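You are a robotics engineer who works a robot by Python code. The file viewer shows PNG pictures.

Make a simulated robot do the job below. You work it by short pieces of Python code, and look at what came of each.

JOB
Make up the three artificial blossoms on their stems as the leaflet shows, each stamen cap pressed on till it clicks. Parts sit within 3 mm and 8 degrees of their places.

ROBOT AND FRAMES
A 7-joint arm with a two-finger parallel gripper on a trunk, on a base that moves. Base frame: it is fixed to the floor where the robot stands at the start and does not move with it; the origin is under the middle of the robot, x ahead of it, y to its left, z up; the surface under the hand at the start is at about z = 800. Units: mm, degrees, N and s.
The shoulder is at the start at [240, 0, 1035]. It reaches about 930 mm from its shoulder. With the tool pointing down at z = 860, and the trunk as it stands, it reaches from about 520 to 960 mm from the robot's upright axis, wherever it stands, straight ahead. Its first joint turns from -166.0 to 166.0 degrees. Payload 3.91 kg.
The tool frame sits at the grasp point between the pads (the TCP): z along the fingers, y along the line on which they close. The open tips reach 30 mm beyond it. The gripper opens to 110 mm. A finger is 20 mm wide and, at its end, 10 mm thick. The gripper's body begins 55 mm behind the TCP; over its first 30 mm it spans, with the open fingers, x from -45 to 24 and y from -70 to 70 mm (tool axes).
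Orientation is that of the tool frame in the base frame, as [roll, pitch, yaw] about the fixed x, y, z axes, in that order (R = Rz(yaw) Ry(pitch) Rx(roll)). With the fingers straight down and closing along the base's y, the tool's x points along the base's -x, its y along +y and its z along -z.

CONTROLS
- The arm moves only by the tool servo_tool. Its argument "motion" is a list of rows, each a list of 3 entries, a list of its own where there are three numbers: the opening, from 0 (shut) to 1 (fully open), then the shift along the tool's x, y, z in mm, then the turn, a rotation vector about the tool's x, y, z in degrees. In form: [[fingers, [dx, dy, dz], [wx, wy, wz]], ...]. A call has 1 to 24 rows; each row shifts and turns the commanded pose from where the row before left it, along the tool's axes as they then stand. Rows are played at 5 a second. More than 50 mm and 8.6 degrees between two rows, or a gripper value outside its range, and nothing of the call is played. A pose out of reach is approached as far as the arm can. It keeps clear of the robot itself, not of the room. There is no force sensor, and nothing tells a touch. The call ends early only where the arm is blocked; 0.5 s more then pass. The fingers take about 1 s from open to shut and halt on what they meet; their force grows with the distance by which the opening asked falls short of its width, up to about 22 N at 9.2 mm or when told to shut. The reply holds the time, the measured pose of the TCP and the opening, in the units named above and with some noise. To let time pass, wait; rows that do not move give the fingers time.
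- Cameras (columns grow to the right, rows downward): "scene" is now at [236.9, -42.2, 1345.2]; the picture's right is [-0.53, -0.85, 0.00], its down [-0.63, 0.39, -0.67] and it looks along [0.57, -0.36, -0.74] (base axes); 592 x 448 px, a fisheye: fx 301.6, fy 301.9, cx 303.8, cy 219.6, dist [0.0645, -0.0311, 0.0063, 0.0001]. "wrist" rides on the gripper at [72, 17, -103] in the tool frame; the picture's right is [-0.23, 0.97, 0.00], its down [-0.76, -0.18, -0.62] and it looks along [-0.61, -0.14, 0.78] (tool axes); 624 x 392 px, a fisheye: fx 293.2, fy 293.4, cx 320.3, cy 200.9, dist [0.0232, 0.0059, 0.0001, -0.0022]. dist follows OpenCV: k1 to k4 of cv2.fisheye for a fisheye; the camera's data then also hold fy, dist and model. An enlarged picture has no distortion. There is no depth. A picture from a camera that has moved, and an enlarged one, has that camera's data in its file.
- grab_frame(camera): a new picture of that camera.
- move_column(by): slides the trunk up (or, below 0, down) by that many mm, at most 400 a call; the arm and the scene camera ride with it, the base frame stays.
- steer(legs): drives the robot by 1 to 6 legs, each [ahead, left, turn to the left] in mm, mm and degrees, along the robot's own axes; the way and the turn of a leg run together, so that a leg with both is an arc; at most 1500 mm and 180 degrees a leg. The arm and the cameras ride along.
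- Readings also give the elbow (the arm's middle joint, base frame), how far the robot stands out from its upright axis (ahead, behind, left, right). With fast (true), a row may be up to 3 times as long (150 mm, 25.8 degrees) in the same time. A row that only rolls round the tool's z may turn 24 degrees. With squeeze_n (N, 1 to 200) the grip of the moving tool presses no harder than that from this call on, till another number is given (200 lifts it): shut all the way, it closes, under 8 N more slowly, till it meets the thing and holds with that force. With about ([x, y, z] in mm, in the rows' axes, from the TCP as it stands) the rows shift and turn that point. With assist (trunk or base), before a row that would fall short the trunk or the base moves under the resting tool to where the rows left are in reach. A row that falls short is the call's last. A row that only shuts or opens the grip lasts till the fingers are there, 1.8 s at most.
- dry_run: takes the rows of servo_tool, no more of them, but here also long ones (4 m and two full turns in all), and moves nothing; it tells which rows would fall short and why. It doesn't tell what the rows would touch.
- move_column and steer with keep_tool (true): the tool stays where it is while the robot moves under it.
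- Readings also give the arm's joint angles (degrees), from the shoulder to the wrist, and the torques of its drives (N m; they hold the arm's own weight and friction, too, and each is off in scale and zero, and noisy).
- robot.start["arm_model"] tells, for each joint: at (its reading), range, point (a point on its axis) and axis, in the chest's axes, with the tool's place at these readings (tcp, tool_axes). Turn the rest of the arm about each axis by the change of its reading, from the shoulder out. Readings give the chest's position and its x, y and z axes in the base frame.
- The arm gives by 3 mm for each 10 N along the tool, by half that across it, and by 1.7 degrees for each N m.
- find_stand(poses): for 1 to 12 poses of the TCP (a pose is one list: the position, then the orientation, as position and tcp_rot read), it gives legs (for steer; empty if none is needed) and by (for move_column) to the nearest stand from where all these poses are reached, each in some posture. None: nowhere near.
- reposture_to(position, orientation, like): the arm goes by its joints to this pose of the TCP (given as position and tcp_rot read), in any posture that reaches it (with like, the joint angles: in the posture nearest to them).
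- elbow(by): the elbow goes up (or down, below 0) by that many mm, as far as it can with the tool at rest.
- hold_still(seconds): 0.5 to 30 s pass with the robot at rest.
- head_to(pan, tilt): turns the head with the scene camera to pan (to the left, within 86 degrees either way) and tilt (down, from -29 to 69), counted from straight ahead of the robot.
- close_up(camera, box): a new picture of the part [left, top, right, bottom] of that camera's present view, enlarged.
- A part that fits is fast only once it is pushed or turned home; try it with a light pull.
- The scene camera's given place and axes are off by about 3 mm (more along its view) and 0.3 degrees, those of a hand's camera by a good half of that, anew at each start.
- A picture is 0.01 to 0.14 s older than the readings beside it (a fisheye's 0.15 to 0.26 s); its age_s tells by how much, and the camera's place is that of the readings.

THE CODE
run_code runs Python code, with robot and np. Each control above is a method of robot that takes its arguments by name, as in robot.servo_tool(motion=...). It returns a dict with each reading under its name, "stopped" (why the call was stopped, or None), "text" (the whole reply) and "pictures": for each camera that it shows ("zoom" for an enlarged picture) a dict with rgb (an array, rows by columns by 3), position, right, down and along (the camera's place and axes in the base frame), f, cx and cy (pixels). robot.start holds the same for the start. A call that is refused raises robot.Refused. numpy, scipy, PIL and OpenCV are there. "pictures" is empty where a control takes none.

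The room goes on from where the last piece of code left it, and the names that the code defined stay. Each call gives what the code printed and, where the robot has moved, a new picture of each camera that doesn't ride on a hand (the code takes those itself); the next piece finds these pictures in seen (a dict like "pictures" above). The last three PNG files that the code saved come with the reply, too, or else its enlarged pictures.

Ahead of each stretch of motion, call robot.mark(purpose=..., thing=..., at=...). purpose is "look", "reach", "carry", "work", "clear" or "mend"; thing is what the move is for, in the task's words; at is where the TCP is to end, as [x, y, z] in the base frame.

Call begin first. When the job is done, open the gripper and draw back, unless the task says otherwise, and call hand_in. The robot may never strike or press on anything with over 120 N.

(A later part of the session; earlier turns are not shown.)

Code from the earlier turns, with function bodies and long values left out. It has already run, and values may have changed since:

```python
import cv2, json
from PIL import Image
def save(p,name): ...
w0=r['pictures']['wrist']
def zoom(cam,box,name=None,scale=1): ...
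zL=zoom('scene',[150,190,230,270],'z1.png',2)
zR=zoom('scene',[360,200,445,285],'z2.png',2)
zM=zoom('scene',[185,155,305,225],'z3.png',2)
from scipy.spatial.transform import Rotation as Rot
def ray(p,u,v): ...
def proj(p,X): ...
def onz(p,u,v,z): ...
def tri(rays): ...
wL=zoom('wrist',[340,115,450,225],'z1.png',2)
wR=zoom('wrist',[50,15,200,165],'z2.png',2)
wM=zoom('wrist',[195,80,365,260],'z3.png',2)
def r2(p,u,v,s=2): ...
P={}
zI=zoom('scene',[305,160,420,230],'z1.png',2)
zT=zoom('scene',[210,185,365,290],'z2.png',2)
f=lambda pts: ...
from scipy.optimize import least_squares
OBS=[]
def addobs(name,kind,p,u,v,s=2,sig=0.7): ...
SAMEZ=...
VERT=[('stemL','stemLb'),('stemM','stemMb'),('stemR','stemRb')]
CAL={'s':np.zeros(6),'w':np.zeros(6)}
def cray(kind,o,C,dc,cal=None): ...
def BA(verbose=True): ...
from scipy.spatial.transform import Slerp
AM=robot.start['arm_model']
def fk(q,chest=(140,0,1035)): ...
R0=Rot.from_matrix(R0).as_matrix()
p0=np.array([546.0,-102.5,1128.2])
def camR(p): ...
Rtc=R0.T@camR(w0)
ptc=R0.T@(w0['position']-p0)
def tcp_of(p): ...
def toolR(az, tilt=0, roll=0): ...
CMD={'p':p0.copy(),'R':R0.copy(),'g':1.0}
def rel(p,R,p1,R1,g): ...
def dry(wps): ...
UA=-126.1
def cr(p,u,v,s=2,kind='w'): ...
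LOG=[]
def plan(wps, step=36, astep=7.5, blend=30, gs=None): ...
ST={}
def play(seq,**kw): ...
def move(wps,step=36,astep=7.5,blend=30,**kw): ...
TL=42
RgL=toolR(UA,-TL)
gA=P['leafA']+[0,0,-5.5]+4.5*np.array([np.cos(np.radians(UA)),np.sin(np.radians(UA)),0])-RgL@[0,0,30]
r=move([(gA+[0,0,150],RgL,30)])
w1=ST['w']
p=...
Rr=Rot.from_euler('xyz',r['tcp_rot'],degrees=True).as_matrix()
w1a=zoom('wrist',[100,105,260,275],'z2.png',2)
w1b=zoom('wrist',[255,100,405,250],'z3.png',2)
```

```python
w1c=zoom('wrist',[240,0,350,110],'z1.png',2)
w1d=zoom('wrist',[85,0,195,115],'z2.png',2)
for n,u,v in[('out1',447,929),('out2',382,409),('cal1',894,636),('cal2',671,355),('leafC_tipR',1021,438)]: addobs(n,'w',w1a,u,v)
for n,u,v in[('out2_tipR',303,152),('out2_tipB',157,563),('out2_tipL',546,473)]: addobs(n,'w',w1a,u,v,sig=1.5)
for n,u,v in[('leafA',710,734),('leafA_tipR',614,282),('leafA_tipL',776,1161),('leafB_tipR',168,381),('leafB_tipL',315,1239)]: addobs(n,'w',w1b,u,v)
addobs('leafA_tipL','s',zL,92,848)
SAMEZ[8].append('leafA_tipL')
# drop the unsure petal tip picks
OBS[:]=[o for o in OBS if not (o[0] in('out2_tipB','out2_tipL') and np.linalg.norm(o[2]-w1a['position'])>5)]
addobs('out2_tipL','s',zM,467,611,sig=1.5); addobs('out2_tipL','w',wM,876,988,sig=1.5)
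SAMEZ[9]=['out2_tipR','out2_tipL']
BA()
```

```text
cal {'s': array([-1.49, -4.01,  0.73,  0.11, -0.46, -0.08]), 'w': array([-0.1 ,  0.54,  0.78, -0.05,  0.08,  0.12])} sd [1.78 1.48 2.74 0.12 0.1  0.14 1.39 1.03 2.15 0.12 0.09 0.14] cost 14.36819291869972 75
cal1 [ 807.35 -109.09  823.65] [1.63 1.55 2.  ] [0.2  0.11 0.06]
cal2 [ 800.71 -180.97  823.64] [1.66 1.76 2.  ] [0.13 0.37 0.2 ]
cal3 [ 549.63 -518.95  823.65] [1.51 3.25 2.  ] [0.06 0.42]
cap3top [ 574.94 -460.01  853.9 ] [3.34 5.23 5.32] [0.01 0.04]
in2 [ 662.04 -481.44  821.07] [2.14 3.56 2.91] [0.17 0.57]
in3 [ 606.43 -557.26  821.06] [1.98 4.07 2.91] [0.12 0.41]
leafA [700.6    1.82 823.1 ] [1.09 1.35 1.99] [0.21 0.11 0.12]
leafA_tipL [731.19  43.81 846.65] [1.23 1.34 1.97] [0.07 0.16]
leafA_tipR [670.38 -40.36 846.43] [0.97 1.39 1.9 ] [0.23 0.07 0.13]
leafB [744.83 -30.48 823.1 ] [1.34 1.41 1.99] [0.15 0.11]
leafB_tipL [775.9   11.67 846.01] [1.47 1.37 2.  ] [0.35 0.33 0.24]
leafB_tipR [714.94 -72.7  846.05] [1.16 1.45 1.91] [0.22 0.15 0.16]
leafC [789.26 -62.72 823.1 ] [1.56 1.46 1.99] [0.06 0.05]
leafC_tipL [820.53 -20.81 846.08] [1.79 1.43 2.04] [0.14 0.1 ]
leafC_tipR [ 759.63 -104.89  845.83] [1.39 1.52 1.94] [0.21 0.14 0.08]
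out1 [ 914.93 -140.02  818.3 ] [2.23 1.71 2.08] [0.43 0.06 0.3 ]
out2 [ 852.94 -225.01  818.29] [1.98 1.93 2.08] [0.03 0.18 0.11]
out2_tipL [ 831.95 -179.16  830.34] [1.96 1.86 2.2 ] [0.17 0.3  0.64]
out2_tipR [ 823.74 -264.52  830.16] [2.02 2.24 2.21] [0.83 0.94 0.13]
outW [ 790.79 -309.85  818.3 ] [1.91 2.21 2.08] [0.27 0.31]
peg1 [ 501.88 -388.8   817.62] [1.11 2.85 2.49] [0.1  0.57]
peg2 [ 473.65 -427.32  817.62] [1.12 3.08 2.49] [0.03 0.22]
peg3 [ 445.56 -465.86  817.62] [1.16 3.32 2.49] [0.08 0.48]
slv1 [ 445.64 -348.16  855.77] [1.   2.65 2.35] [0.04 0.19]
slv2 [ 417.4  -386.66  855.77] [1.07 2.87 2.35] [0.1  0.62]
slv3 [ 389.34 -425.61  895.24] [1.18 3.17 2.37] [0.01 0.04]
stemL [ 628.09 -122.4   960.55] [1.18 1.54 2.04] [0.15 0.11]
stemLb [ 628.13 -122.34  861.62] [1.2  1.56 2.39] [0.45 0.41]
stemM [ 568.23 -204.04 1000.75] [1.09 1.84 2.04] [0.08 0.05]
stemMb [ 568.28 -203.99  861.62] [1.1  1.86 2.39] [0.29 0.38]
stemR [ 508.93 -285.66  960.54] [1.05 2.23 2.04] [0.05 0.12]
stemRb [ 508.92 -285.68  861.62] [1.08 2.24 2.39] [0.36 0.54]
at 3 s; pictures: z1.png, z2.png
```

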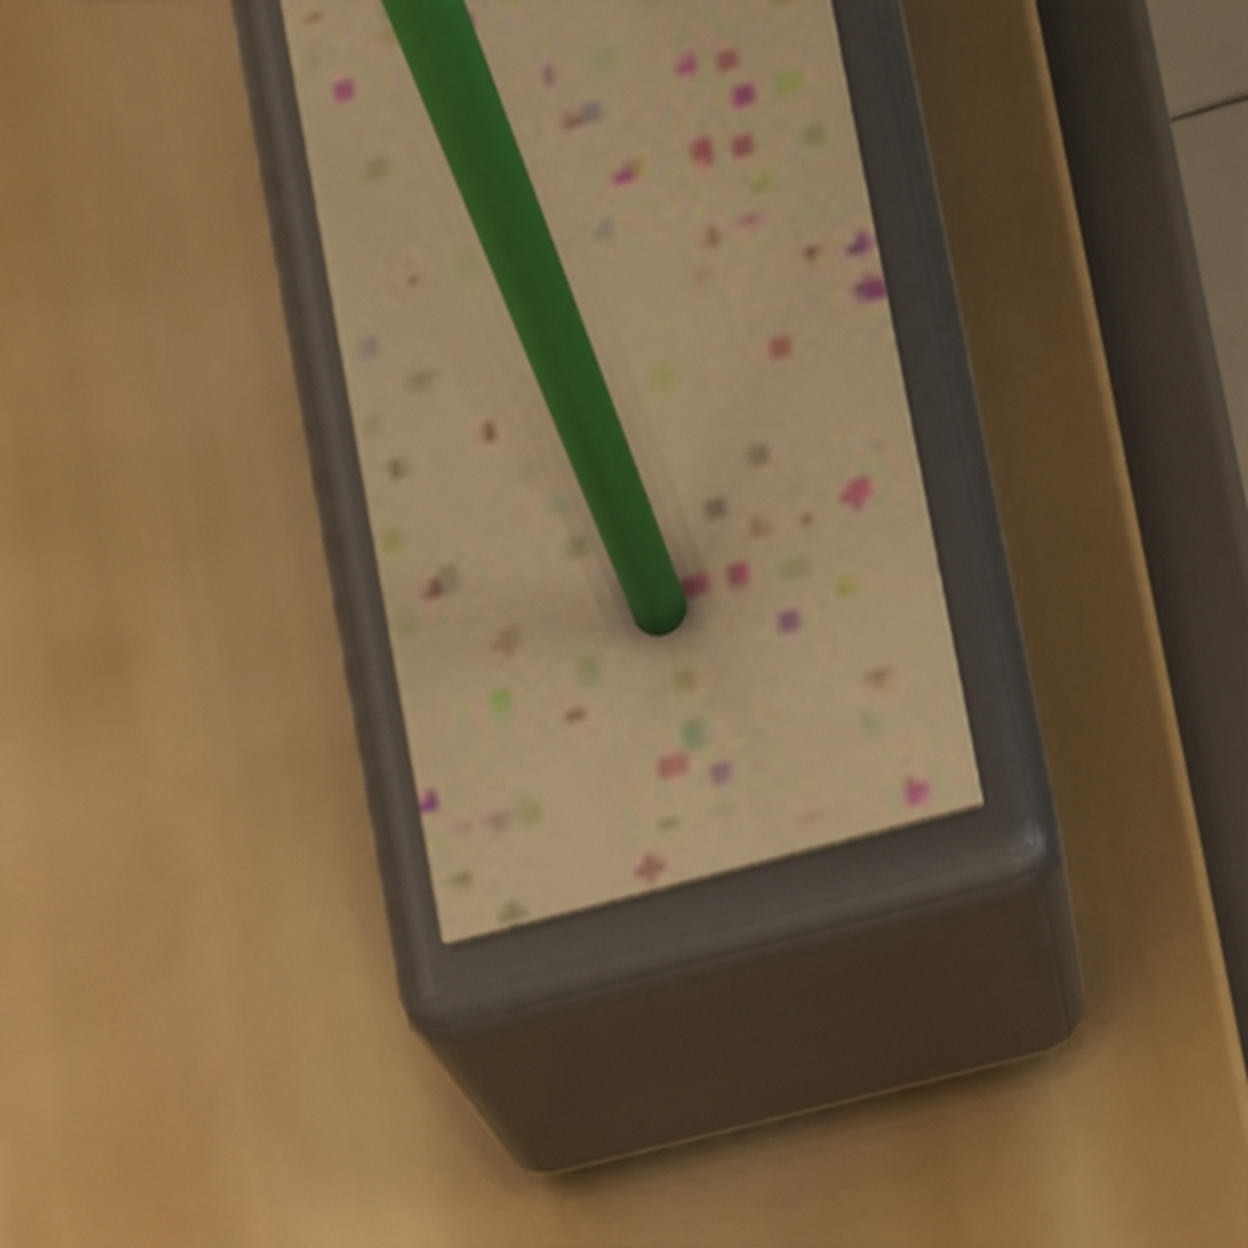

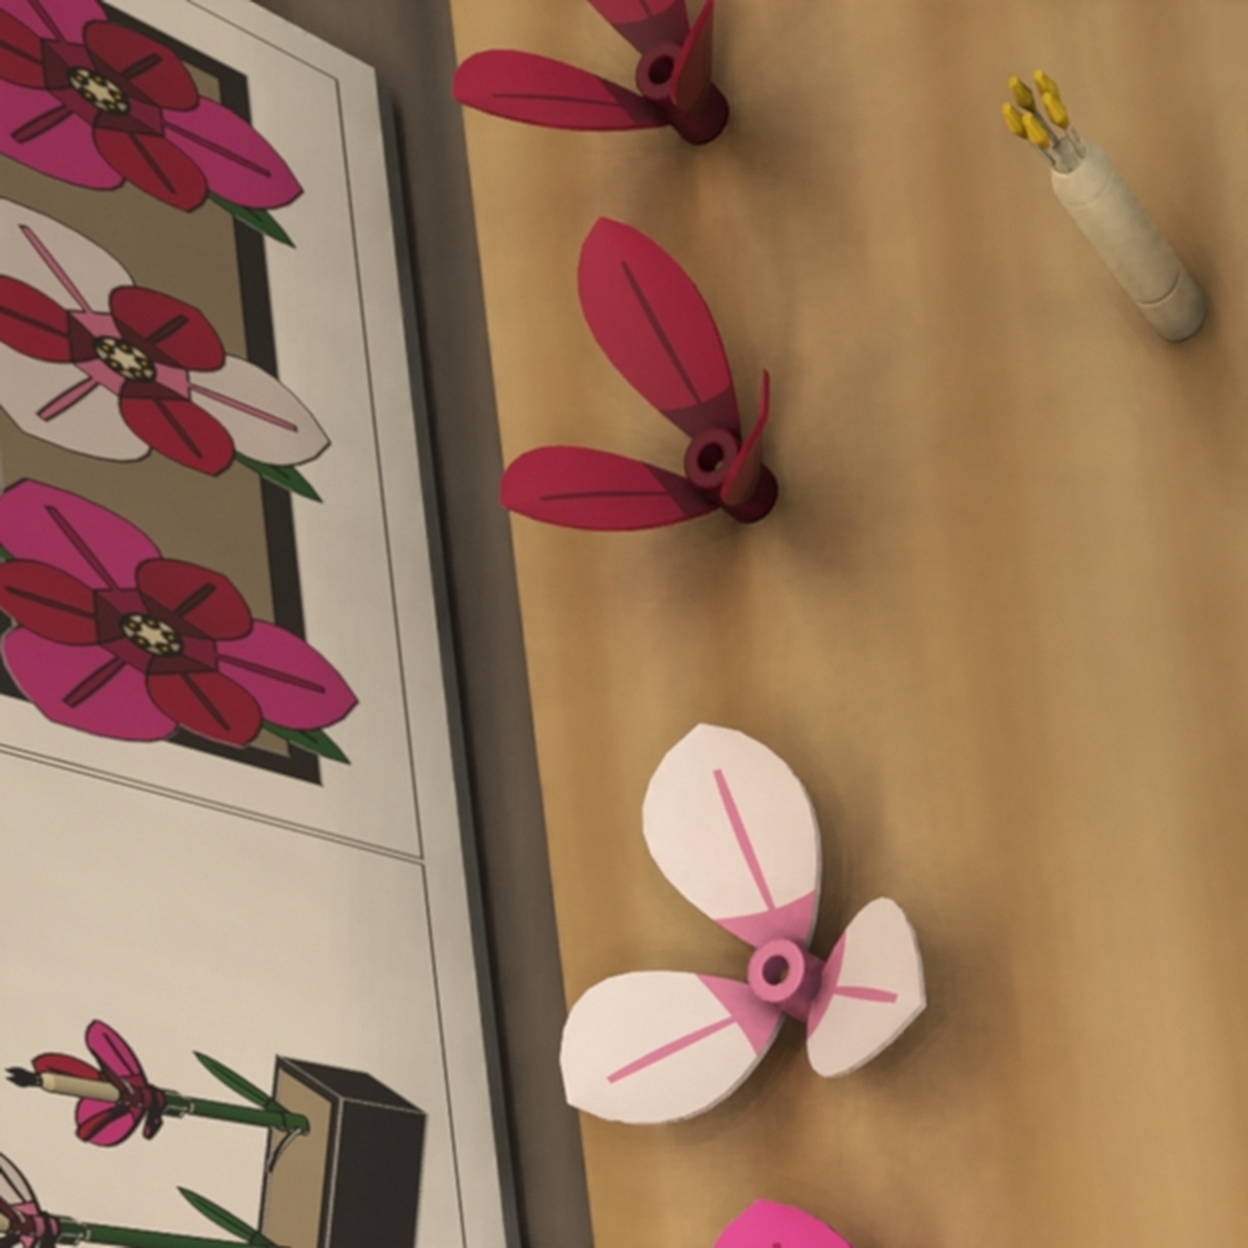

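```python
for n,u,v in[('soilBL',443,944),('soilFL',984,805),('sp1',916,791),('sp2',856,492),('sp3',344,90),('sp4',789,621)]: addobs(n,'w',w1c,u,v)
addobs('stemLb','w',w1c,659,609,sig=1.5)
for n,u,v in[('soilBL',976,516),('soilFL',1092,276),('sp1',1065,300),('sp2',915,239),('sp3',558,331),('sp4',950,303)]: addobs(n,'w',wM,u,v)
for n,u,v in[('soilBL',149,561),('soilFL',95,734),('soilFR',1087,793),('sp1',111,712),('sp2',235,719),('sp3',488,594),('sp4',200,687)]: addobs(n,'s',zT,u,v)
addobs('soilFR','w',wR,1002,590)
for n,u,v in[('outW',776,970),('in1',711,458),('in2',660,71)]: addobs(n,'w',w1d,u,v)
addobs('in1','s',zI,207,526)
addobs('in1_tipR','w',w1d,603,217,sig=1); addobs('in1_tipR','s',zI,351,475,sig=1)
addobs('outW_tipR','w',w1d,702,724,sig=1); addobs('outW_tipR','s',zM,1132,538,sig=1)
addobs('outW_tipL','w',w1d,926,1004,sig=1); addobs('outW_tipL','s',zM,849,630,sig=1)
addobs('cap2top','w',w1d,1034,108,sig=1.5); addobs('cap2top','s',zI,236,730,sig=1.5)
addobs('cap1top','w',w1a,941,1027,sig=1.5); addobs('cap1top','w',wL,513,1169,sig=1.5)
SAMEZ[5]+=['soilBL','soilFL','soilFR','sp1','sp2','sp3','sp4']; SAMEZ[7].append('in1'); SAMEZ[9]+=['outW_tipR','outW_tipL']; SAMEZ.append(['cap1top','cap2top','cap3top'])
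BA()
def cpic(p,kind):
    q=dict(p); C=camR(p); c=CAL[kind]
    C2=C@Rot.from_rotvec(np.radians(c[3:])).as_matrix()
    q['position']=p['position']+C@c[:3]; q['right'],q['down'],q['along']=C2.T; return q
def circ(c,r,n=48,R=np.eye(3)):
    a=np.linspace(0,2*np.pi,n+1); return np.array(c)+(np.stack([r*np.cos(a),r*np.sin(a),0*a],1))@R.T
def overlay(p,kind,curves,center,half,out=600):
    q=cpic(p,kind); c=proj(q,center); h=half*q['f']/np.linalg.norm(np.array(center)-q['position']); s=out/(2*h)
    M=np.array([[s,0,out/2-s*c[0]],[0,s,out/2-s*c[1]]])
    im=cv2.warpAffine(p['rgb'],M,(out,out),flags=cv2.INTER_CUBIC)
    im=np.clip(255*(im/255.)**0.7,0,255).astype(np.uint8)
    cols=[(255,0,0),(0,255,255),(255,255,0),(255,255,255),(0,0,255),(255,0,255)]
    for i,cv in enumerate(curves):
        uv=np.atleast_2d(proj(q,cv))*s+M[:,2]
        for x in uv: cv2.circle(im,(int(x[0]*16),int(x[1]*16)),20,cols[i%6],-1,cv2.LINE_AA,4)
    return im
def show(ims,name='z1.png',cols=2):
    while len(ims)%cols: ims=ims+[np.zeros_like(ims[0])]
    Image.fromarray(np.vstack([np.hstack(ims[i:i+cols]) for i in range(0,len(ims),cols)])).save(name)
def cyl(top,r,h,rh=None):
    top=np.array(top,float); L=[circ(top,r),circ(top-[0,0,h],r)]
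    if rh: L.append(circ(top,rh,24))
    return L
show([overlay(zL,'s',cyl(P['leafA'],7.5,15,3.5),P['leafA']-[0,0,6],20),overlay(w1b,'w',cyl(P['leafA'],7.5,15,3.5),P['leafA'],20),
      overlay(zM,'s',cyl(P['outW'],6.5,10,3.5),P['outW']-[0,0,5],20),overlay(w1d,'w',cyl(P['in1'],6.5,13,3.5),P['in1']-[0,0,5],20),
      overlay(zR,'s',cyl(P['slv1'],6.5,48,3.5),P['slv1']-[0,0,24],30),overlay(zM,'s',cyl(P['stemM']-[0,0,3],3,20,1),P['stemM']-[0,0,5],12)],cols=3)
```

```text
cal {'s': array([-0.43, -5.63,  0.46,  0.01, -0.62, -0.12]), 'w': array([-0.52,  2.28,  0.58,  0.1 ,  0.26,  0.15])} sd [1.67 1.34 2.67 0.1  0.1  0.12 1.37 0.94 2.15 0.09 0.08 0.13] cost 35.223557830275475 110
cal1 [ 807.54 -107.88  824.29] [1.55 1.52 1.93] [0.29 0.09 0.33]
cal2 [ 800.79 -179.61  824.28] [1.57 1.69 1.93] [0.17 0.31 0.18]
cal3 [ 550.44 -517.78  824.29] [1.4  2.95 1.93] [0.05 0.24]
cap1top [837.36 -41.53 852.81] [1.8  1.5  2.01] [0.4  0.41]
cap2top [ 627.6  -347.79  852.81] [1.31 2.35 2.01] [0.65 0.49]
cap3top [ 576.7  -460.45  852.81] [1.61 2.89 2.01] [0.1  0.54]
in1 [ 720.94 -405.77  819.13] [1.5  2.43 1.93] [0.39 0.21]
in1_tipR [ 699.12 -435.57  839.26] [1.56 2.62 2.02] [0.24 0.15]
in2 [ 665.11 -482.66  819.13] [1.47 2.73 1.93] [0.24 1.85 1.13]
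in3 [ 608.72 -558.24  819.13] [1.54 3.1  1.93] [0.09 0.33]
leafA [701.05   2.9  823.63] [1.05 1.35 1.91] [0.1  0.02 0.05]
leafA_tipL [731.68  44.86 847.13] [1.19 1.36 1.91] [0.05 0.14]
leafA_tipR [670.91 -39.38 846.84] [0.94 1.37 1.84] [0.11 0.19 0.07]
leafB [745.33 -29.41 823.63] [1.29 1.4  1.92] [0.09 0.07]
leafB_tipL [776.23  12.74 846.68] [1.42 1.38 1.93] [0.33 0.47 0.25]
leafB_tipR [715.43 -71.68 846.49] [1.13 1.43 1.86] [0.2  0.16 0.03]
leafC [789.73 -61.61 823.63] [1.49 1.45 1.92] [0.08 0.06]
leafC_tipL [821.17 -19.65 846.52] [1.73 1.44 1.99] [0.16 0.12]
leafC_tipR [ 760.06 -103.84  846.32] [1.34 1.49 1.88] [0.23 0.24 0.36]
out1 [ 914.47 -138.49  819.11] [2.06 1.67 1.94] [0.71 0.32 0.63]
out2 [ 852.69 -223.37  819.1 ] [1.82 1.83 1.94] [0.26 0.14 0.3 ]
out2_tipL [ 832.32 -178.    830.39] [1.82 1.78 2.02] [0.42 0.28 0.84]
out2_tipR [ 823.99 -263.29  830.14] [1.87 2.09 2.02] [0.33 1.27 0.34]
outW [ 791.02 -308.47  819.11] [1.65 2.06 1.94] [0.25 0.33 0.21]
outW_tipL [ 770.58 -263.57  830.  ] [1.56 1.98 1.96] [0.09 0.09]
outW_tipR [ 762.38 -348.55  830.01] [1.63 2.26 1.96] [0.13 0.16]
peg1 [ 502.73 -388.34  817.93] [1.09 2.58 2.29] [0.13 0.81]
peg2 [ 474.57 -426.88  817.93] [1.09 2.78 2.29] [0.08 0.48]
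peg3 [ 446.54 -465.43  817.93] [1.13 2.98 2.29] [0.12 0.77]
slv1 [ 446.46 -348.    856.09] [0.97 2.41 2.15] [0.01 0.04]
slv2 [ 418.28 -386.54  856.09] [1.02 2.6  2.15] [0.06 0.4 ]
slv3 [ 390.34 -425.66  895.49] [1.12 2.88 2.23] [0.02 0.15]
soilBL [ 671.77 -114.69  860.73] [0.98 1.5  1.77] [0.1  0.18 0.27]
soilFL [623.26 -79.86 860.71] [0.81 1.43 1.77] [0.11 0.12 0.4 ]
soilFR [ 468.33 -292.59  860.73] [0.93 2.04 1.77] [0.18 0.32]
sp1 [626.92 -86.32 860.76] [0.82 1.44 1.77] [0.12 0.11 0.39]
sp2 [ 607.43 -113.89  860.75] [0.79 1.5  1.77] [0.21 0.22 0.42]
sp3 [ 609.77 -191.29  860.73] [0.87 1.67 1.77] [0.32 0.54 0.34]
sp4 [ 622.15 -109.82  860.75] [0.82 1.49 1.77] [0.13 0.2  0.24]
stemL [ 629.62 -122.18  960.13] [0.92 1.5  1.81] [0.19 0.23]
stemLb [ 629.78 -122.09  860.73] [0.89 1.51 1.77] [0.56 0.37 0.28]
stemM [ 569.34 -204.14 1000.84] [0.95 1.72 1.88] [0.09 0.04]
stemMb [ 569.4  -204.06  860.74] [0.96 1.73 1.77] [0.47 0.38]
stemR [ 510.13 -286.1   960.14] [0.98 2.01 1.81] [0.08 0.07]
stemRb [ 510.12 -286.11  860.74] [1.   2.03 1.77] [0.18 0.41]
at 3 s; pictures: z1.png
```

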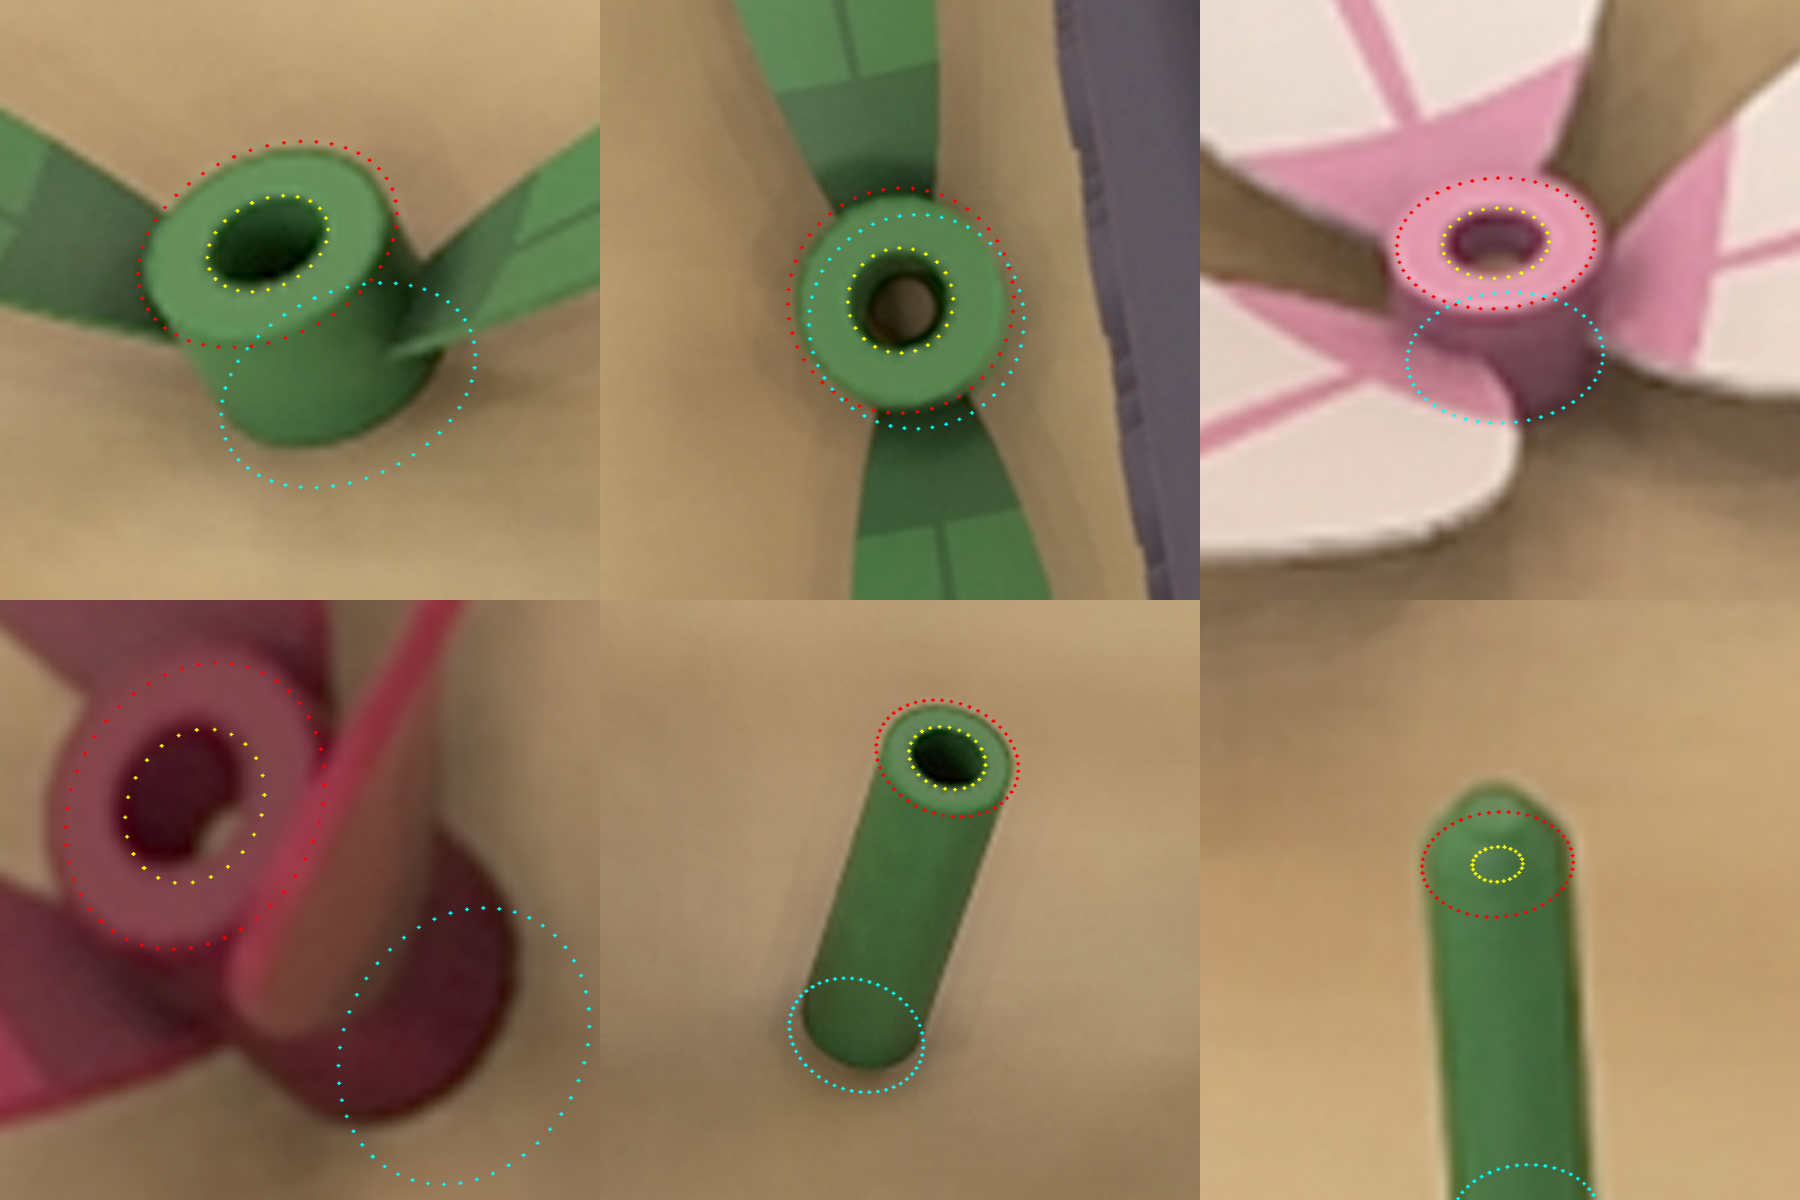

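```python
ptc=np.array([72.2,17.1,-103.0])
VIEW={}
def vid(kind,o): return (kind,)+tuple(np.round(o,1))
FOBS=[]
def addfin(p,u,v,sx,sy,op,s=2):
    o,d=r2(p,u,v,s); FOBS.append((camR(p).T@d,sx,sy,op))
addfin(wM,228,598,1,-1,110);addfin(wM,326,780,-1,-1,110);addfin(wL,950,75,1,1,110);addfin(wL,947,440,-1,1,110)
addfin(w1b,260,405,1,-1,30.2);addfin(w1b,345,655,-1,-1,30.2);addfin(w1b,757,298,1,1,30.2)
FIN={'x':np.array([0,0,0,9.5,0.3])}
SV={'w':(0.3,0.04),'s':(0.3,0.02)}
def BA(verbose=True):
    cnt={}
    for o in OBS: cnt[o[0]]=cnt.get(o[0],0)+1
    names=sorted(n for n in cnt if cnt[n]>=2)
    ob=[o for o in OBS if cnt[o[0]]>=2]
    X0=np.array([P[n] if n in P else tri([cray(*o[1:5]) for o in ob if o[0]==n])[0] for n in names])
    ix={n:i for i,n in enumerate(names)}
    vs=list(dict.fromkeys(vid(o[1],o[2]) for o in ob)); vi=np.array([vs.index(vid(o[1],o[2])) for o in ob]); nv=len(vs)
    vsig=np.array([[SV[v[0]][0]]*3+[SV[v[0]][1]]*3 for v in vs])
    oi=np.array([ix[o[0]] for o in ob]); isw=np.array([o[1]=='w' for o in ob])
    oo=np.array([o[2] for o in ob]); CC=np.array([o[3] for o in ob]); dd=np.array([o[4] for o in ob]); sg=np.array([o[5] for o in ob])
    e1=np.cross(dd,[0,1,0.01]); e1/=np.linalg.norm(e1,axis=1)[:,None]; e2=np.cross(dd,e1)
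    dist=np.linalg.norm(X0[oi]-oo,axis=1); sgm=np.hypot(sg*dist,0.07)
    fd=np.array([f[0] for f in FOBS]); fs=np.array([f[1:] for f in FOBS])
    k0=17+6*nv
    GZ=[([ix[n] for n in g if n in ix],0.5 if 'tip' in g[0] or 'top' in g[0] else 0.1) for g in SAMEZ]
    def res(x,raw=False):
        X=x[k0:].reshape(-1,3); V=x[17:k0].reshape(-1,6)
        t=np.where(isw[:,None],x[6:9],x[0:3]); rv=np.where(isw[:,None],x[9:12],x[3:6])
        w_=X[oi]-oo-V[vi,:3]; w_=w_-np.cross(np.radians(V[vi,3:]),w_)
        q=np.einsum('nji,nj->ni',CC,w_)-t
        q=Rot.from_rotvec(-np.radians(rv)).apply(q)
        q=q/np.linalg.norm(q,axis=1)[:,None]*dist[:,None]
        a=(q*e1).sum(1); b=(q*e2).sum(1)
        F=np.stack([fs[:,0]*x[15],fs[:,1]*(fs[:,2]/2+x[16]),30+0*fs[:,0]],1)+x[12:15]
        qf=Rot.from_rotvec(-np.radians(x[9:12])).apply((F-ptc)@Rtc-x[6:9]); rf=np.cross(qf,fd)
        if raw: return np.hypot(a,b),np.linalg.norm(rf,axis=1)
        R=[a/sgm,b/sgm,x[0:3]/[3,3,5],x[3:6]/0.3,x[6:9]/[1.8,1.8,3],x[9:12]/0.2,(V/vsig).ravel(),rf.ravel()/0.15,x[12:15]/0.5,[(x[15]-9.7)/0.5,(x[16]-0.3)/0.5]]
        for g,sz in GZ:
            if len(g)>1: z=X[g,2]; R.append((z-z.mean())/sz)
        for a_,b_ in VERT: R.append((X[ix[a_],:2]-X[ix[b_],:2])/0.15)
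        return np.concatenate(R)
    s=least_squares(res,np.r_[CAL['s'],CAL['w'],FIN['x'],np.concatenate([VIEW.get(v,np.zeros(6)) for v in vs]),X0.ravel()],loss='soft_l1',f_scale=2,max_nfev=25)
    CAL['s']=s.x[:6]; CAL['w']=s.x[6:12]; FIN['x']=s.x[12:17]
    cov=np.linalg.inv(s.jac.T@s.jac); sd=np.sqrt(np.diag(cov)); rr,rf=res(s.x,True)
    print('cal',CAL,'sd',sd[:12],'cost',round(s.cost,1),len(ob)); print('fin',FIN['x'],rf)
    for i,v in enumerate(vs):
        VIEW[v]=s.x[17+6*i:23+6*i]
        if verbose is True or i>=nv-3: print([float(a) for a in v[1:]],VIEW[v])
    for n in names:
        P[n]=s.x[k0:].reshape(-1,3)[ix[n]]
        if verbose is True or (verbose and any(v in n for v in verbose)): print(n,P[n],sd[k0:].reshape(-1,3)[ix[n]],np.round(rr[oi==ix[n]],2))
def cpic(p,kind):
    q=dict(p); C=camR(p); c=CAL[kind]; V=VIEW.get(vid(kind,p['position']),np.zeros(6))
    C=Rot.from_rotvec(np.radians(V[3:])).as_matrix()@C
    C2=C@Rot.from_rotvec(np.radians(c[3:])).as_matrix()
    q['position']=p['position']+V[:3]+C@c[:3]; q['right'],q['down'],q['along']=C2.T; return q
BA()
```

```text
cal {'s': array([-0.36, -3.1 ,  2.3 ,  0.15, -0.52, -0.13]), 'w': array([-0.4 , -0.41,  1.83, -0.04,  0.1 ,  0.13])} sd [1.12 1.08 1.29 0.09 0.09 0.08 0.53 0.61 0.69 0.09 0.09 0.07] cost 32.9 110
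fin [-1.06  0.13 -0.29  9.58  0.79] [0.05 0.13 0.11 0.03 0.04 0.22 0.03]
[236.9, -42.2, 1345.2] [ 0.02 -0.01  0.01  0.   -0.    0.  ]
[473.9, -84.4, 1229.7] [ 0.13 -0.25  0.07 -0.04  0.02  0.05]
[705.2, 36.6, 1111.6] [-0.16  0.26 -0.09  0.03 -0.02 -0.19]
cal1 [ 805.83 -109.34  823.94] [1.02 0.77 1.1 ] [0.16 0.09 0.09]
cal2 [ 799.1  -180.9   823.93] [1.04 0.93 1.1 ] [0.12 0.2  0.04]
cal3 [ 549.46 -518.21  823.94] [0.96 1.91 1.1 ] [0.02 0.19]
cap1top [835.67 -43.24 852.3 ] [1.3  0.78 1.35] [0.07 0.08]
cap2top [ 626.09 -348.17  852.27] [1.04 1.54 1.3 ] [0.29 0.22]
cap3top [ 575.68 -460.93  852.3 ] [1.35 2.08 1.41] [0.07 0.4 ]
in1 [ 719.01 -406.03  819.21] [1.1  1.58 1.22] [0.09 0.04]
in1_tipR [ 697.16 -435.63  839.3 ] [1.18 1.79 1.37] [0.18 0.11]
in2 [ 663.41 -482.74  819.2 ] [1.06 1.82 1.23] [0.08 1.29 0.46]
in3 [ 607.48 -558.46  819.21] [1.09 2.12 1.23] [0.04 0.2 ]
leafA [699.98   1.23 822.38] [0.69 0.59 1.04] [0.13 0.11 0.04]
leafA_tipL [730.65  43.15 845.79] [0.73 0.6  1.01] [0.04 0.11]
leafA_tipR [669.71 -40.86 845.79] [0.63 0.6  0.94] [0.09 0.19 0.08]
leafB [744.2  -31.02 822.39] [0.86 0.65 1.05] [0.16 0.11]
leafB_tipL [775.08  10.99 845.46] [0.85 0.62 1.03] [0.31 0.23 0.12]
leafB_tipR [714.07 -73.14 845.64] [0.72 0.65 0.96] [0.19 0.15 0.05]
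leafC [788.61 -63.16 822.39] [0.98 0.71 1.05] [0.07 0.06]
leafC_tipL [819.51 -21.3  845.61] [1.12 0.69 1.08] [0.11 0.08]
leafC_tipR [ 758.53 -105.23  845.63] [0.85 0.72 0.99] [0.2  0.22 0.18]
out1 [ 912.29 -139.97  819.27] [1.43 0.93 1.18] [0.4  0.07 0.25]
out2 [ 850.59 -224.45  819.26] [1.26 1.07 1.18] [0.16 0.03 0.17]
out2_tipL [ 830.4  -179.25  830.29] [1.31 1.07 1.25] [0.4  0.14 0.89]
out2_tipR [ 821.94 -264.21  830.18] [1.38 1.38 1.25] [0.36 1.44 0.32]
outW [ 789.05 -309.15  819.27] [1.15 1.27 1.17] [0.19 0.15 0.11]
outW_tipL [ 768.61 -264.32  830.04] [1.11 1.22 1.2 ] [0.15 0.14]
outW_tipR [ 760.32 -349.01  830.09] [1.18 1.47 1.21] [0.1  0.07]
peg1 [ 501.99 -389.02  817.17] [0.85 1.61 1.57] [0.1  0.64]
peg2 [ 473.87 -427.49  817.17] [0.86 1.76 1.57] [0.04 0.28]
peg3 [ 445.88 -466.    817.17] [0.89 1.92 1.57] [0.08 0.53]
slv1 [ 445.81 -348.58  855.1 ] [0.78 1.43 1.43] [0.02 0.12]
slv2 [ 417.67 -387.05  855.1 ] [0.82 1.58 1.43] [0.08 0.56]
slv3 [ 389.68 -425.93  894.54] [0.9  1.84 1.54] [0. 0.]
soilBL [ 670.4  -115.9   859.91] [0.66 0.69 0.87] [0.09 0.2  0.25]
soilFL [622.1  -81.03 859.87] [0.59 0.63 0.87] [0.13 0.18 0.46]
soilFR [ 467.6  -293.16  859.9 ] [0.73 1.1  0.87] [0.24 0.42]
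sp1 [625.73 -87.49 859.93] [0.59 0.63 0.87] [0.07 0.02 0.32]
sp2 [ 606.27 -114.92  859.92] [0.59 0.67 0.87] [0.13 0.09 0.34]
sp3 [ 608.51 -192.1   859.91] [0.64 0.82 0.87] [0.17 0.3  0.21]
sp4 [ 620.94 -110.9   859.93] [0.6  0.67 0.87] [0.08 0.1  0.18]
stemL [ 628.47 -123.05  958.75] [0.67 0.65 0.87] [0.24 0.28]
stemLb [ 628.51 -123.04  859.91] [0.66 0.67 0.87] [0.4  0.23 0.27]
stemM [ 568.39 -204.73  999.24] [0.71 0.85 0.97] [0.15 0.11]
stemMb [ 568.4  -204.72  859.91] [0.71 0.86 0.87] [0.32 0.36]
stemR [ 509.31 -286.65  958.76] [0.71 1.08 0.87] [0.11 0.11]
stemRb [ 509.3  -286.65  859.91] [0.72 1.09 0.87] [0.21 0.49]
at 3 s; pictures: none, as the robot has not moved
```

```python
def tcp_of(p):
    V=VIEW.get(vid('w',p['position']),np.zeros(6))
    R=Rot.from_rotvec(np.radians(V[3:])).as_matrix()@camR(p)@Rtc.T; return p['position']+V[:3]-R@ptc+R@FIN['x'][:3], R
def dirv(a): return np.array([np.cos(np.radians(a)),np.sin(np.radians(a)),0])
def look(X,half,kind='w',base=None):
    cam='wrist' if kind=='w' else 'scene'
    b=base or robot.grab_frame(camera=cam)['pictures'][cam]
    c=proj(cpic(b,kind),X); h=half*b['f']/np.linalg.norm(np.array(X)-b['position']); H_,W_=b['rgb'].shape[:2]
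    h=max(h,6); box=[max(0,c[0]-h),max(0,c[1]-h),min(W_-1,c[0]+h),min(H_-1,c[1]+h)]
    return zoom(cam,[int(round(v)) for v in box])
def save2(z,name,s=2):
    im=Image.fromarray(z['rgb']); im.resize((im.width*s,im.height*s),Image.LANCZOS).save(name)
def leafgrasp(hub): return hub+[0,0,-3.5]+4.5*dirv(UA)-RgL@[0,0,30]
gA=leafgrasp(P['leafA'])
r=move([(gA+[0,0,22],RgL,25)],step=32)
w2=look(P['leafA'],60); save2(w2,'z1.png')
s2=look(P['leafA']+[0,0,20],60,'s'); save2(s2,'z2.png')
print(proj(cpic(w2,'w'),P['leafA'])*2+0.5, w2['f'])
```

```text
t 4.3 rows 6 cmd [709.16  13.82 863.18] cam-cmd [-0.19  0.22 -2.44] [-0.01  0.2  -0.  ] read-cmd [-1.36  0.78 -1.78] open 26.2 
   q [-57.1, 87.7, 90.4, 88.6, 50.2, 92.9, 93.6] tq [0.39, 17.79, -9.06, 0.73, -0.59, -0.05, -0.18]
[619.75 657.54] 775.9
at 4 s; pictures: scene, z1.png, z2.png
```

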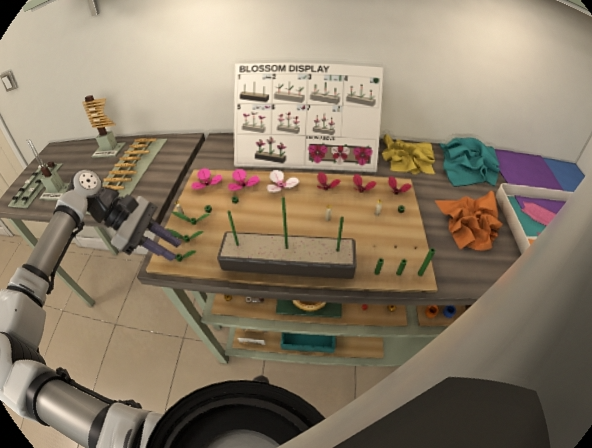

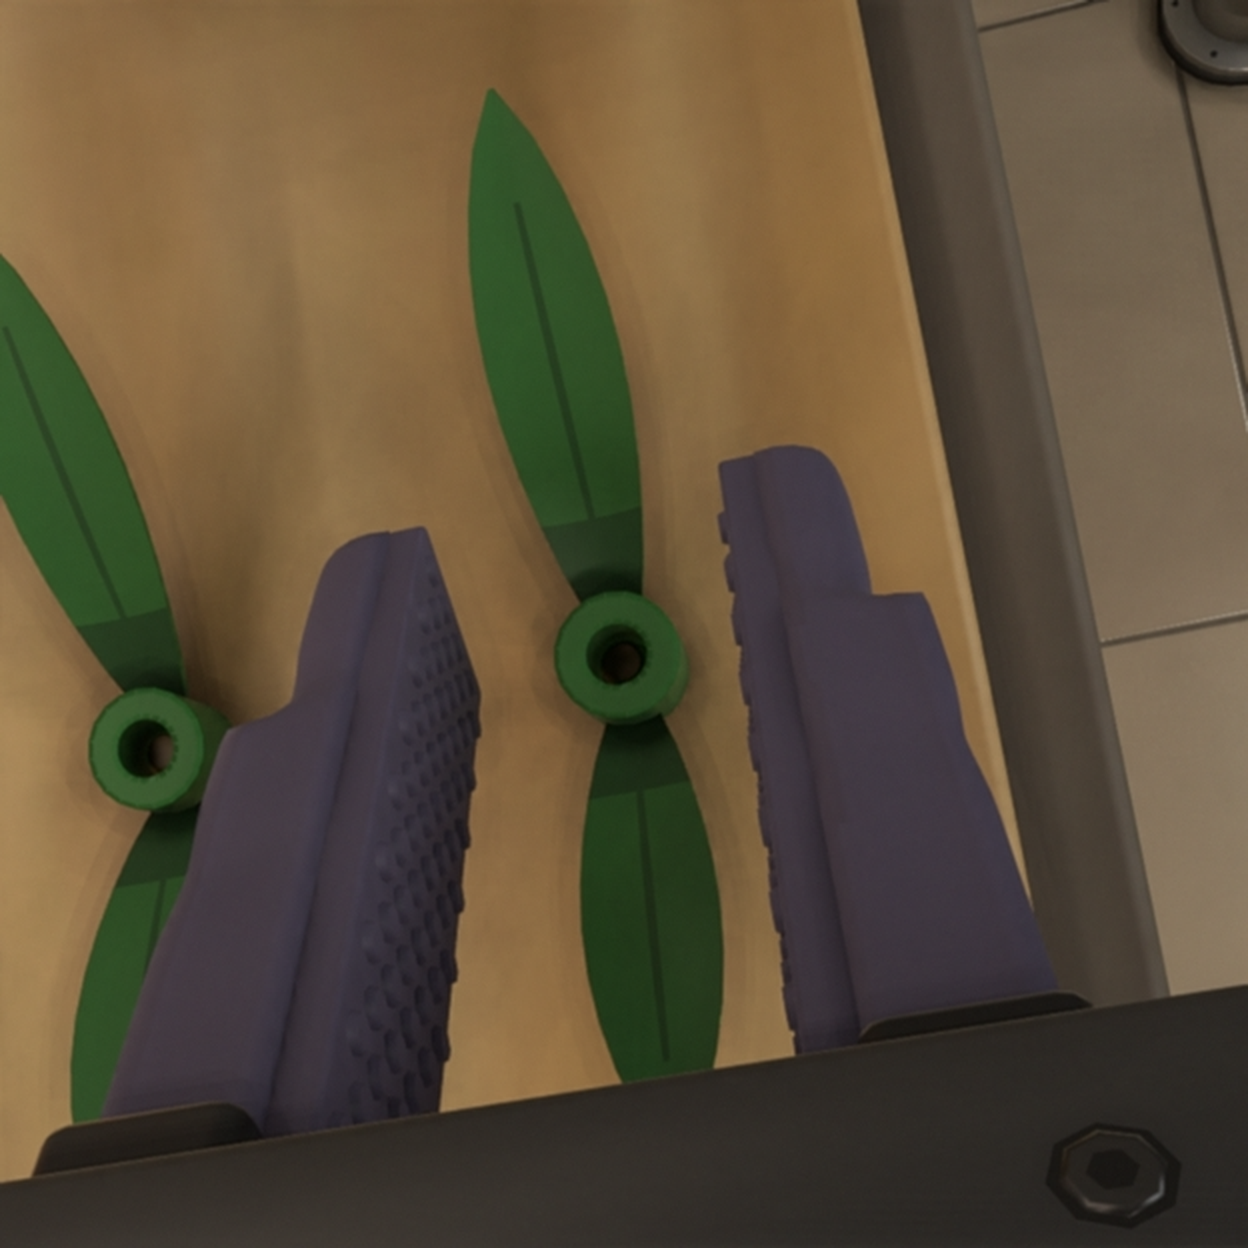

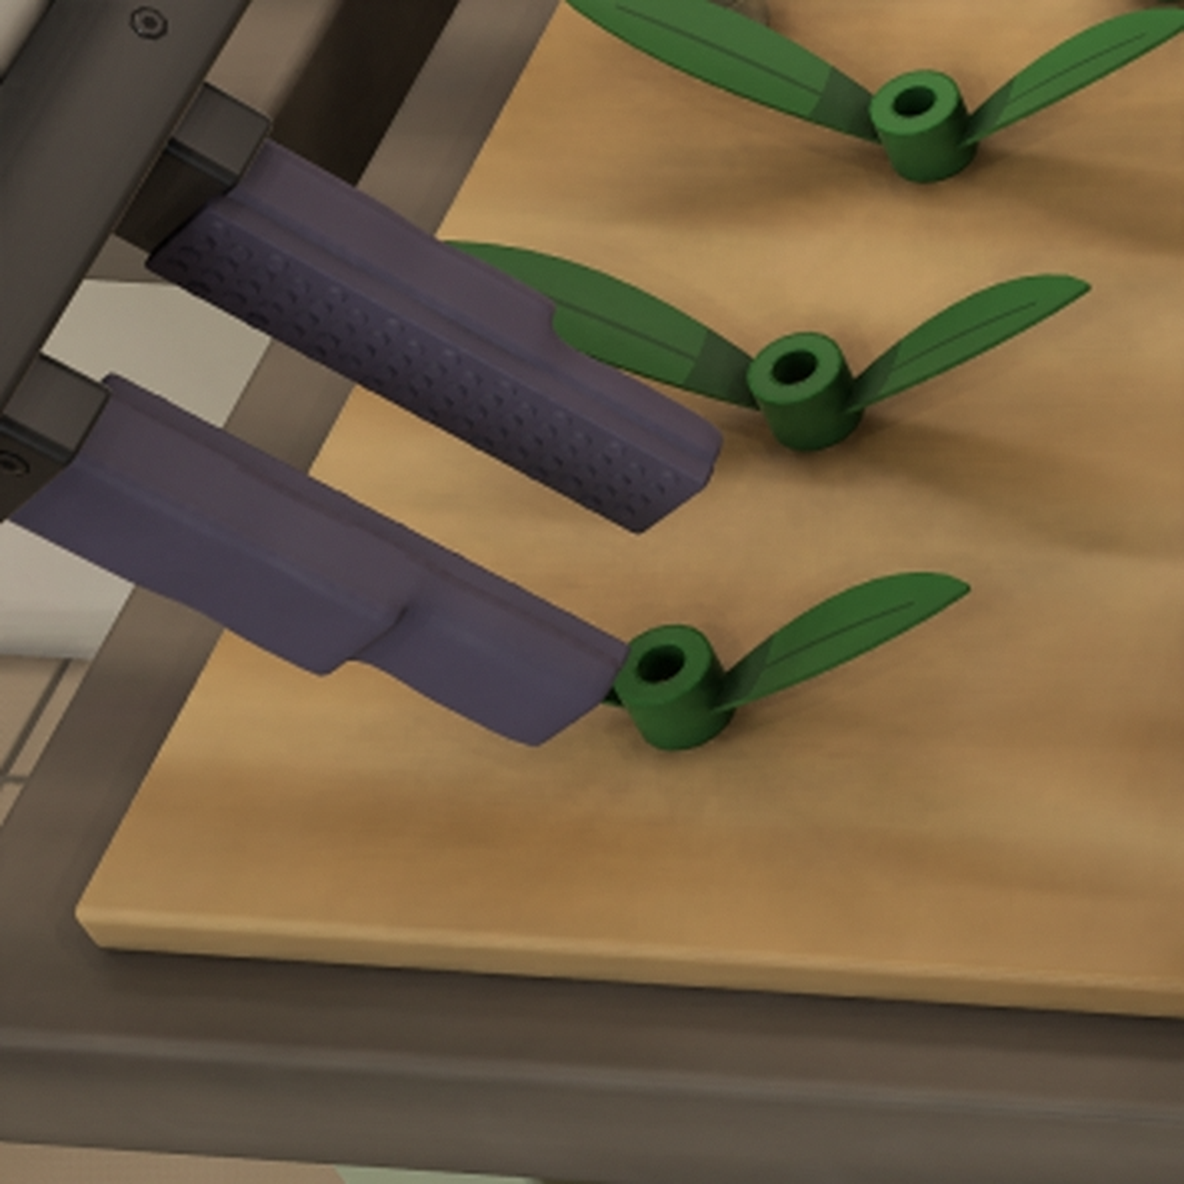

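```python
for n,u,v in[('leafA',617,654),('leafB',147,749),('leafA_tipR',491,89)]: addobs(n,'w',w2,u,v)
for n,u,v in[('leafA',660,663),('leafB',794,368),('leafC',913,100),('leafA_tipR',971,588),('leafB_tipR',1091,286)]: addobs(n,'s',s2,u,v)
addfin(w2,423,528,1,-1,26.2);addfin(w2,481,693,-1,-1,26.2);addfin(w2,720,465,1,1,26.2)
BA(['leafA','leafB','stem'])
print(r['text'], s2['position'])
pt,Rt=tcp_of(w2)
def fing(pt,Rt,op):
    L=[]
    for sy in(-1,1):
        y=sy*(op/2+FIN['x'][4]); w=FIN['x'][3]
        e=[[x,y,30] for x in np.linspace(-w,w,9)]+[[sx*w,y,z] for sx in(-1,1) for z in np.linspace(5,30,8)]
        L.append(pt+np.array(e)@Rt.T)
    return L
print(pt-CMD['p'])
show([overlay(s2,'s',fing(pt,Rt,26.2)+cyl(P['leafA'],7,12,3.35),pt+Rt@[0,0,30],28,800),overlay(w2,'w',fing(pt,Rt,26.2)+cyl(P['leafA'],7,12,3.35),pt+Rt@[0,0,30],28,800)])
```

```text
cal {'s': array([ 0.38, -3.  ,  0.73,  0.15, -0.47, -0.16]), 'w': array([-0.71, -0.22,  1.24, -0.04,  0.08,  0.11])} sd [1.07 1.03 1.22 0.09 0.09 0.08 0.51 0.6  0.68 0.08 0.08 0.06] cost 44.2 118
fin [-0.92 -0.22 -0.58  9.57  0.89] [0.05 0.1  0.06 0.02 0.06 0.24 0.08 0.18 0.11 0.13]
[705.2, 36.6, 1111.6] [-0.12  0.19 -0.52  0.04 -0.01 -0.2 ]
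[704.1, 35.6, 986.1] [ 0.09  0.15  0.37  0.   -0.01  0.  ]
[237.0, -42.1, 1342.3] [-0.04 -0.03 -0.07 -0.    0.01 -0.  ]
leafA [700.25   0.77 821.55] [0.58 0.56 0.92] [0.27 0.22 0.23 0.32 0.11]
leafA_tipL [731.16  43.05 844.57] [0.63 0.57 0.91] [0.07 0.16]
leafA_tipR [670.03 -41.34 844.4 ] [0.52 0.58 0.79] [0.06 0.24 0.23 0.15 0.12]
leafB [744.19 -31.4  821.58] [0.69 0.61 0.93] [0.27 0.23 0.28 0.09]
leafB_tipL [775.83  10.73 844.2 ] [0.73 0.6  0.92] [0.32 0.22 0.13]
leafB_tipR [714.5  -73.79 844.45] [0.62 0.62 0.85] [0.14 0.2  0.08 0.08]
stemL [ 628.53 -123.79  958.26] [0.61 0.64 0.82] [0.22 0.28]
stemLb [ 628.57 -123.79  859.01] [0.6  0.65 0.78] [0.36 0.18 0.28]
stemM [ 568.27 -205.78  998.91] [0.67 0.81 0.95] [0.15 0.11]
stemMb [ 568.28 -205.77  859.01] [0.67 0.82 0.78] [0.22 0.29]
stemR [ 508.95 -288.12  958.27] [0.68 1.01 0.83] [0.12 0.12]
stemRb [ 508.94 -288.12  859.01] [0.69 1.01 0.78] [0.26 0.56]
time: 4.3
position: [707.8, 14.6, 861.4]
tcp_rot: [179.8, -42.2, -126.0]
opening: 26.2
joint angles: [-57.1, 87.7, 90.4, 88.6, 50.2, 92.9, 93.6]
joint torques: [0.39, 17.79, -9.06, 0.73, -0.59, -0.05, -0.18]
elbow: [464.1, 283.3, 1018.3]
joints allow a turn about the tool's z of: [90.0, -300.0]
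trunk travel left (down, up): [-550.0, 132.0]
robot x, y, heading: [-1.6, 0.6, 0.0]
stands out: [849.0, 340.0, 349.0, 340.0]
chest position: [139.6, 0.3, 1032.5]
chest axes: [[1.0, 0.0, 0.0], [0.0, 1.0, 0.0], [0.0, 0.0, 1.0]]
head pan, tilt: [-32.2, 47.7] [ 237.   -42.1 1342.3]
[ 0.25  0.23 -1.76]
at 4 s; pictures: z1.png
```

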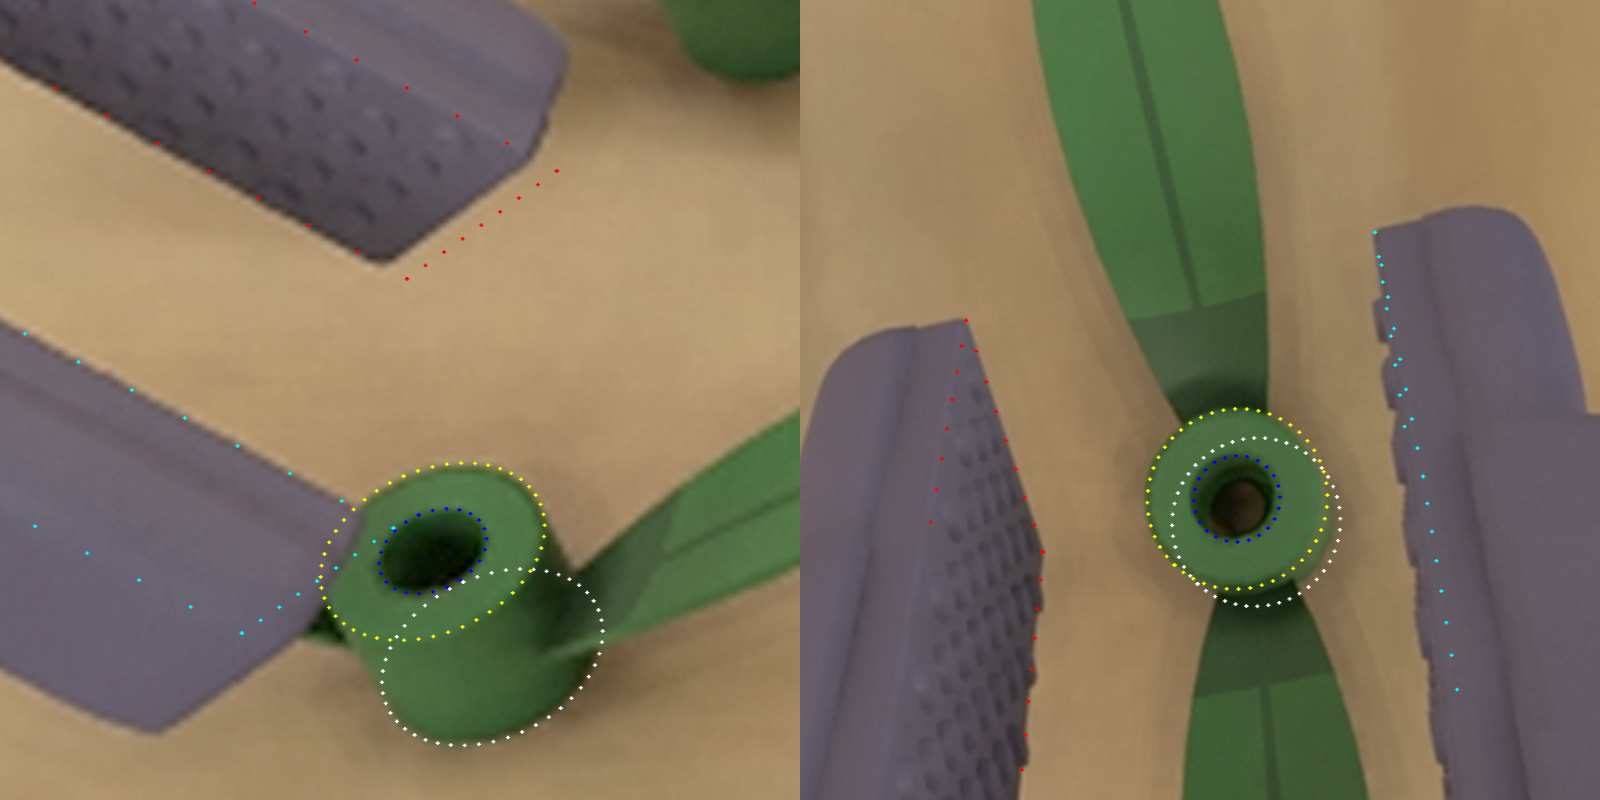

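```python
w2b=look(P['leafA'],60); s2b=look(P['leafA']+[0,0,20],60,'s')
print(w2['position'],w2b['position'],w2b['age_s'],s2['position'],s2b['position'])
pt,Rt=tcp_of(w2b)
show([overlay(s2b,'s',fing(pt,Rt,26.2)+cyl(P['leafA'],7,12,3.35),pt+Rt@[0,0,30],28,800),overlay(w2b,'w',fing(pt,Rt,26.2)+cyl(P['leafA'],7,12,3.35),pt+Rt@[0,0,30],28,800)])
```

```text
[704.1  35.6 986.1] [704.1  35.6 986.1] 0.207 [ 237.   -42.1 1342.3] [ 237.   -42.1 1342.3]
at 4 s; pictures: z1.png
```

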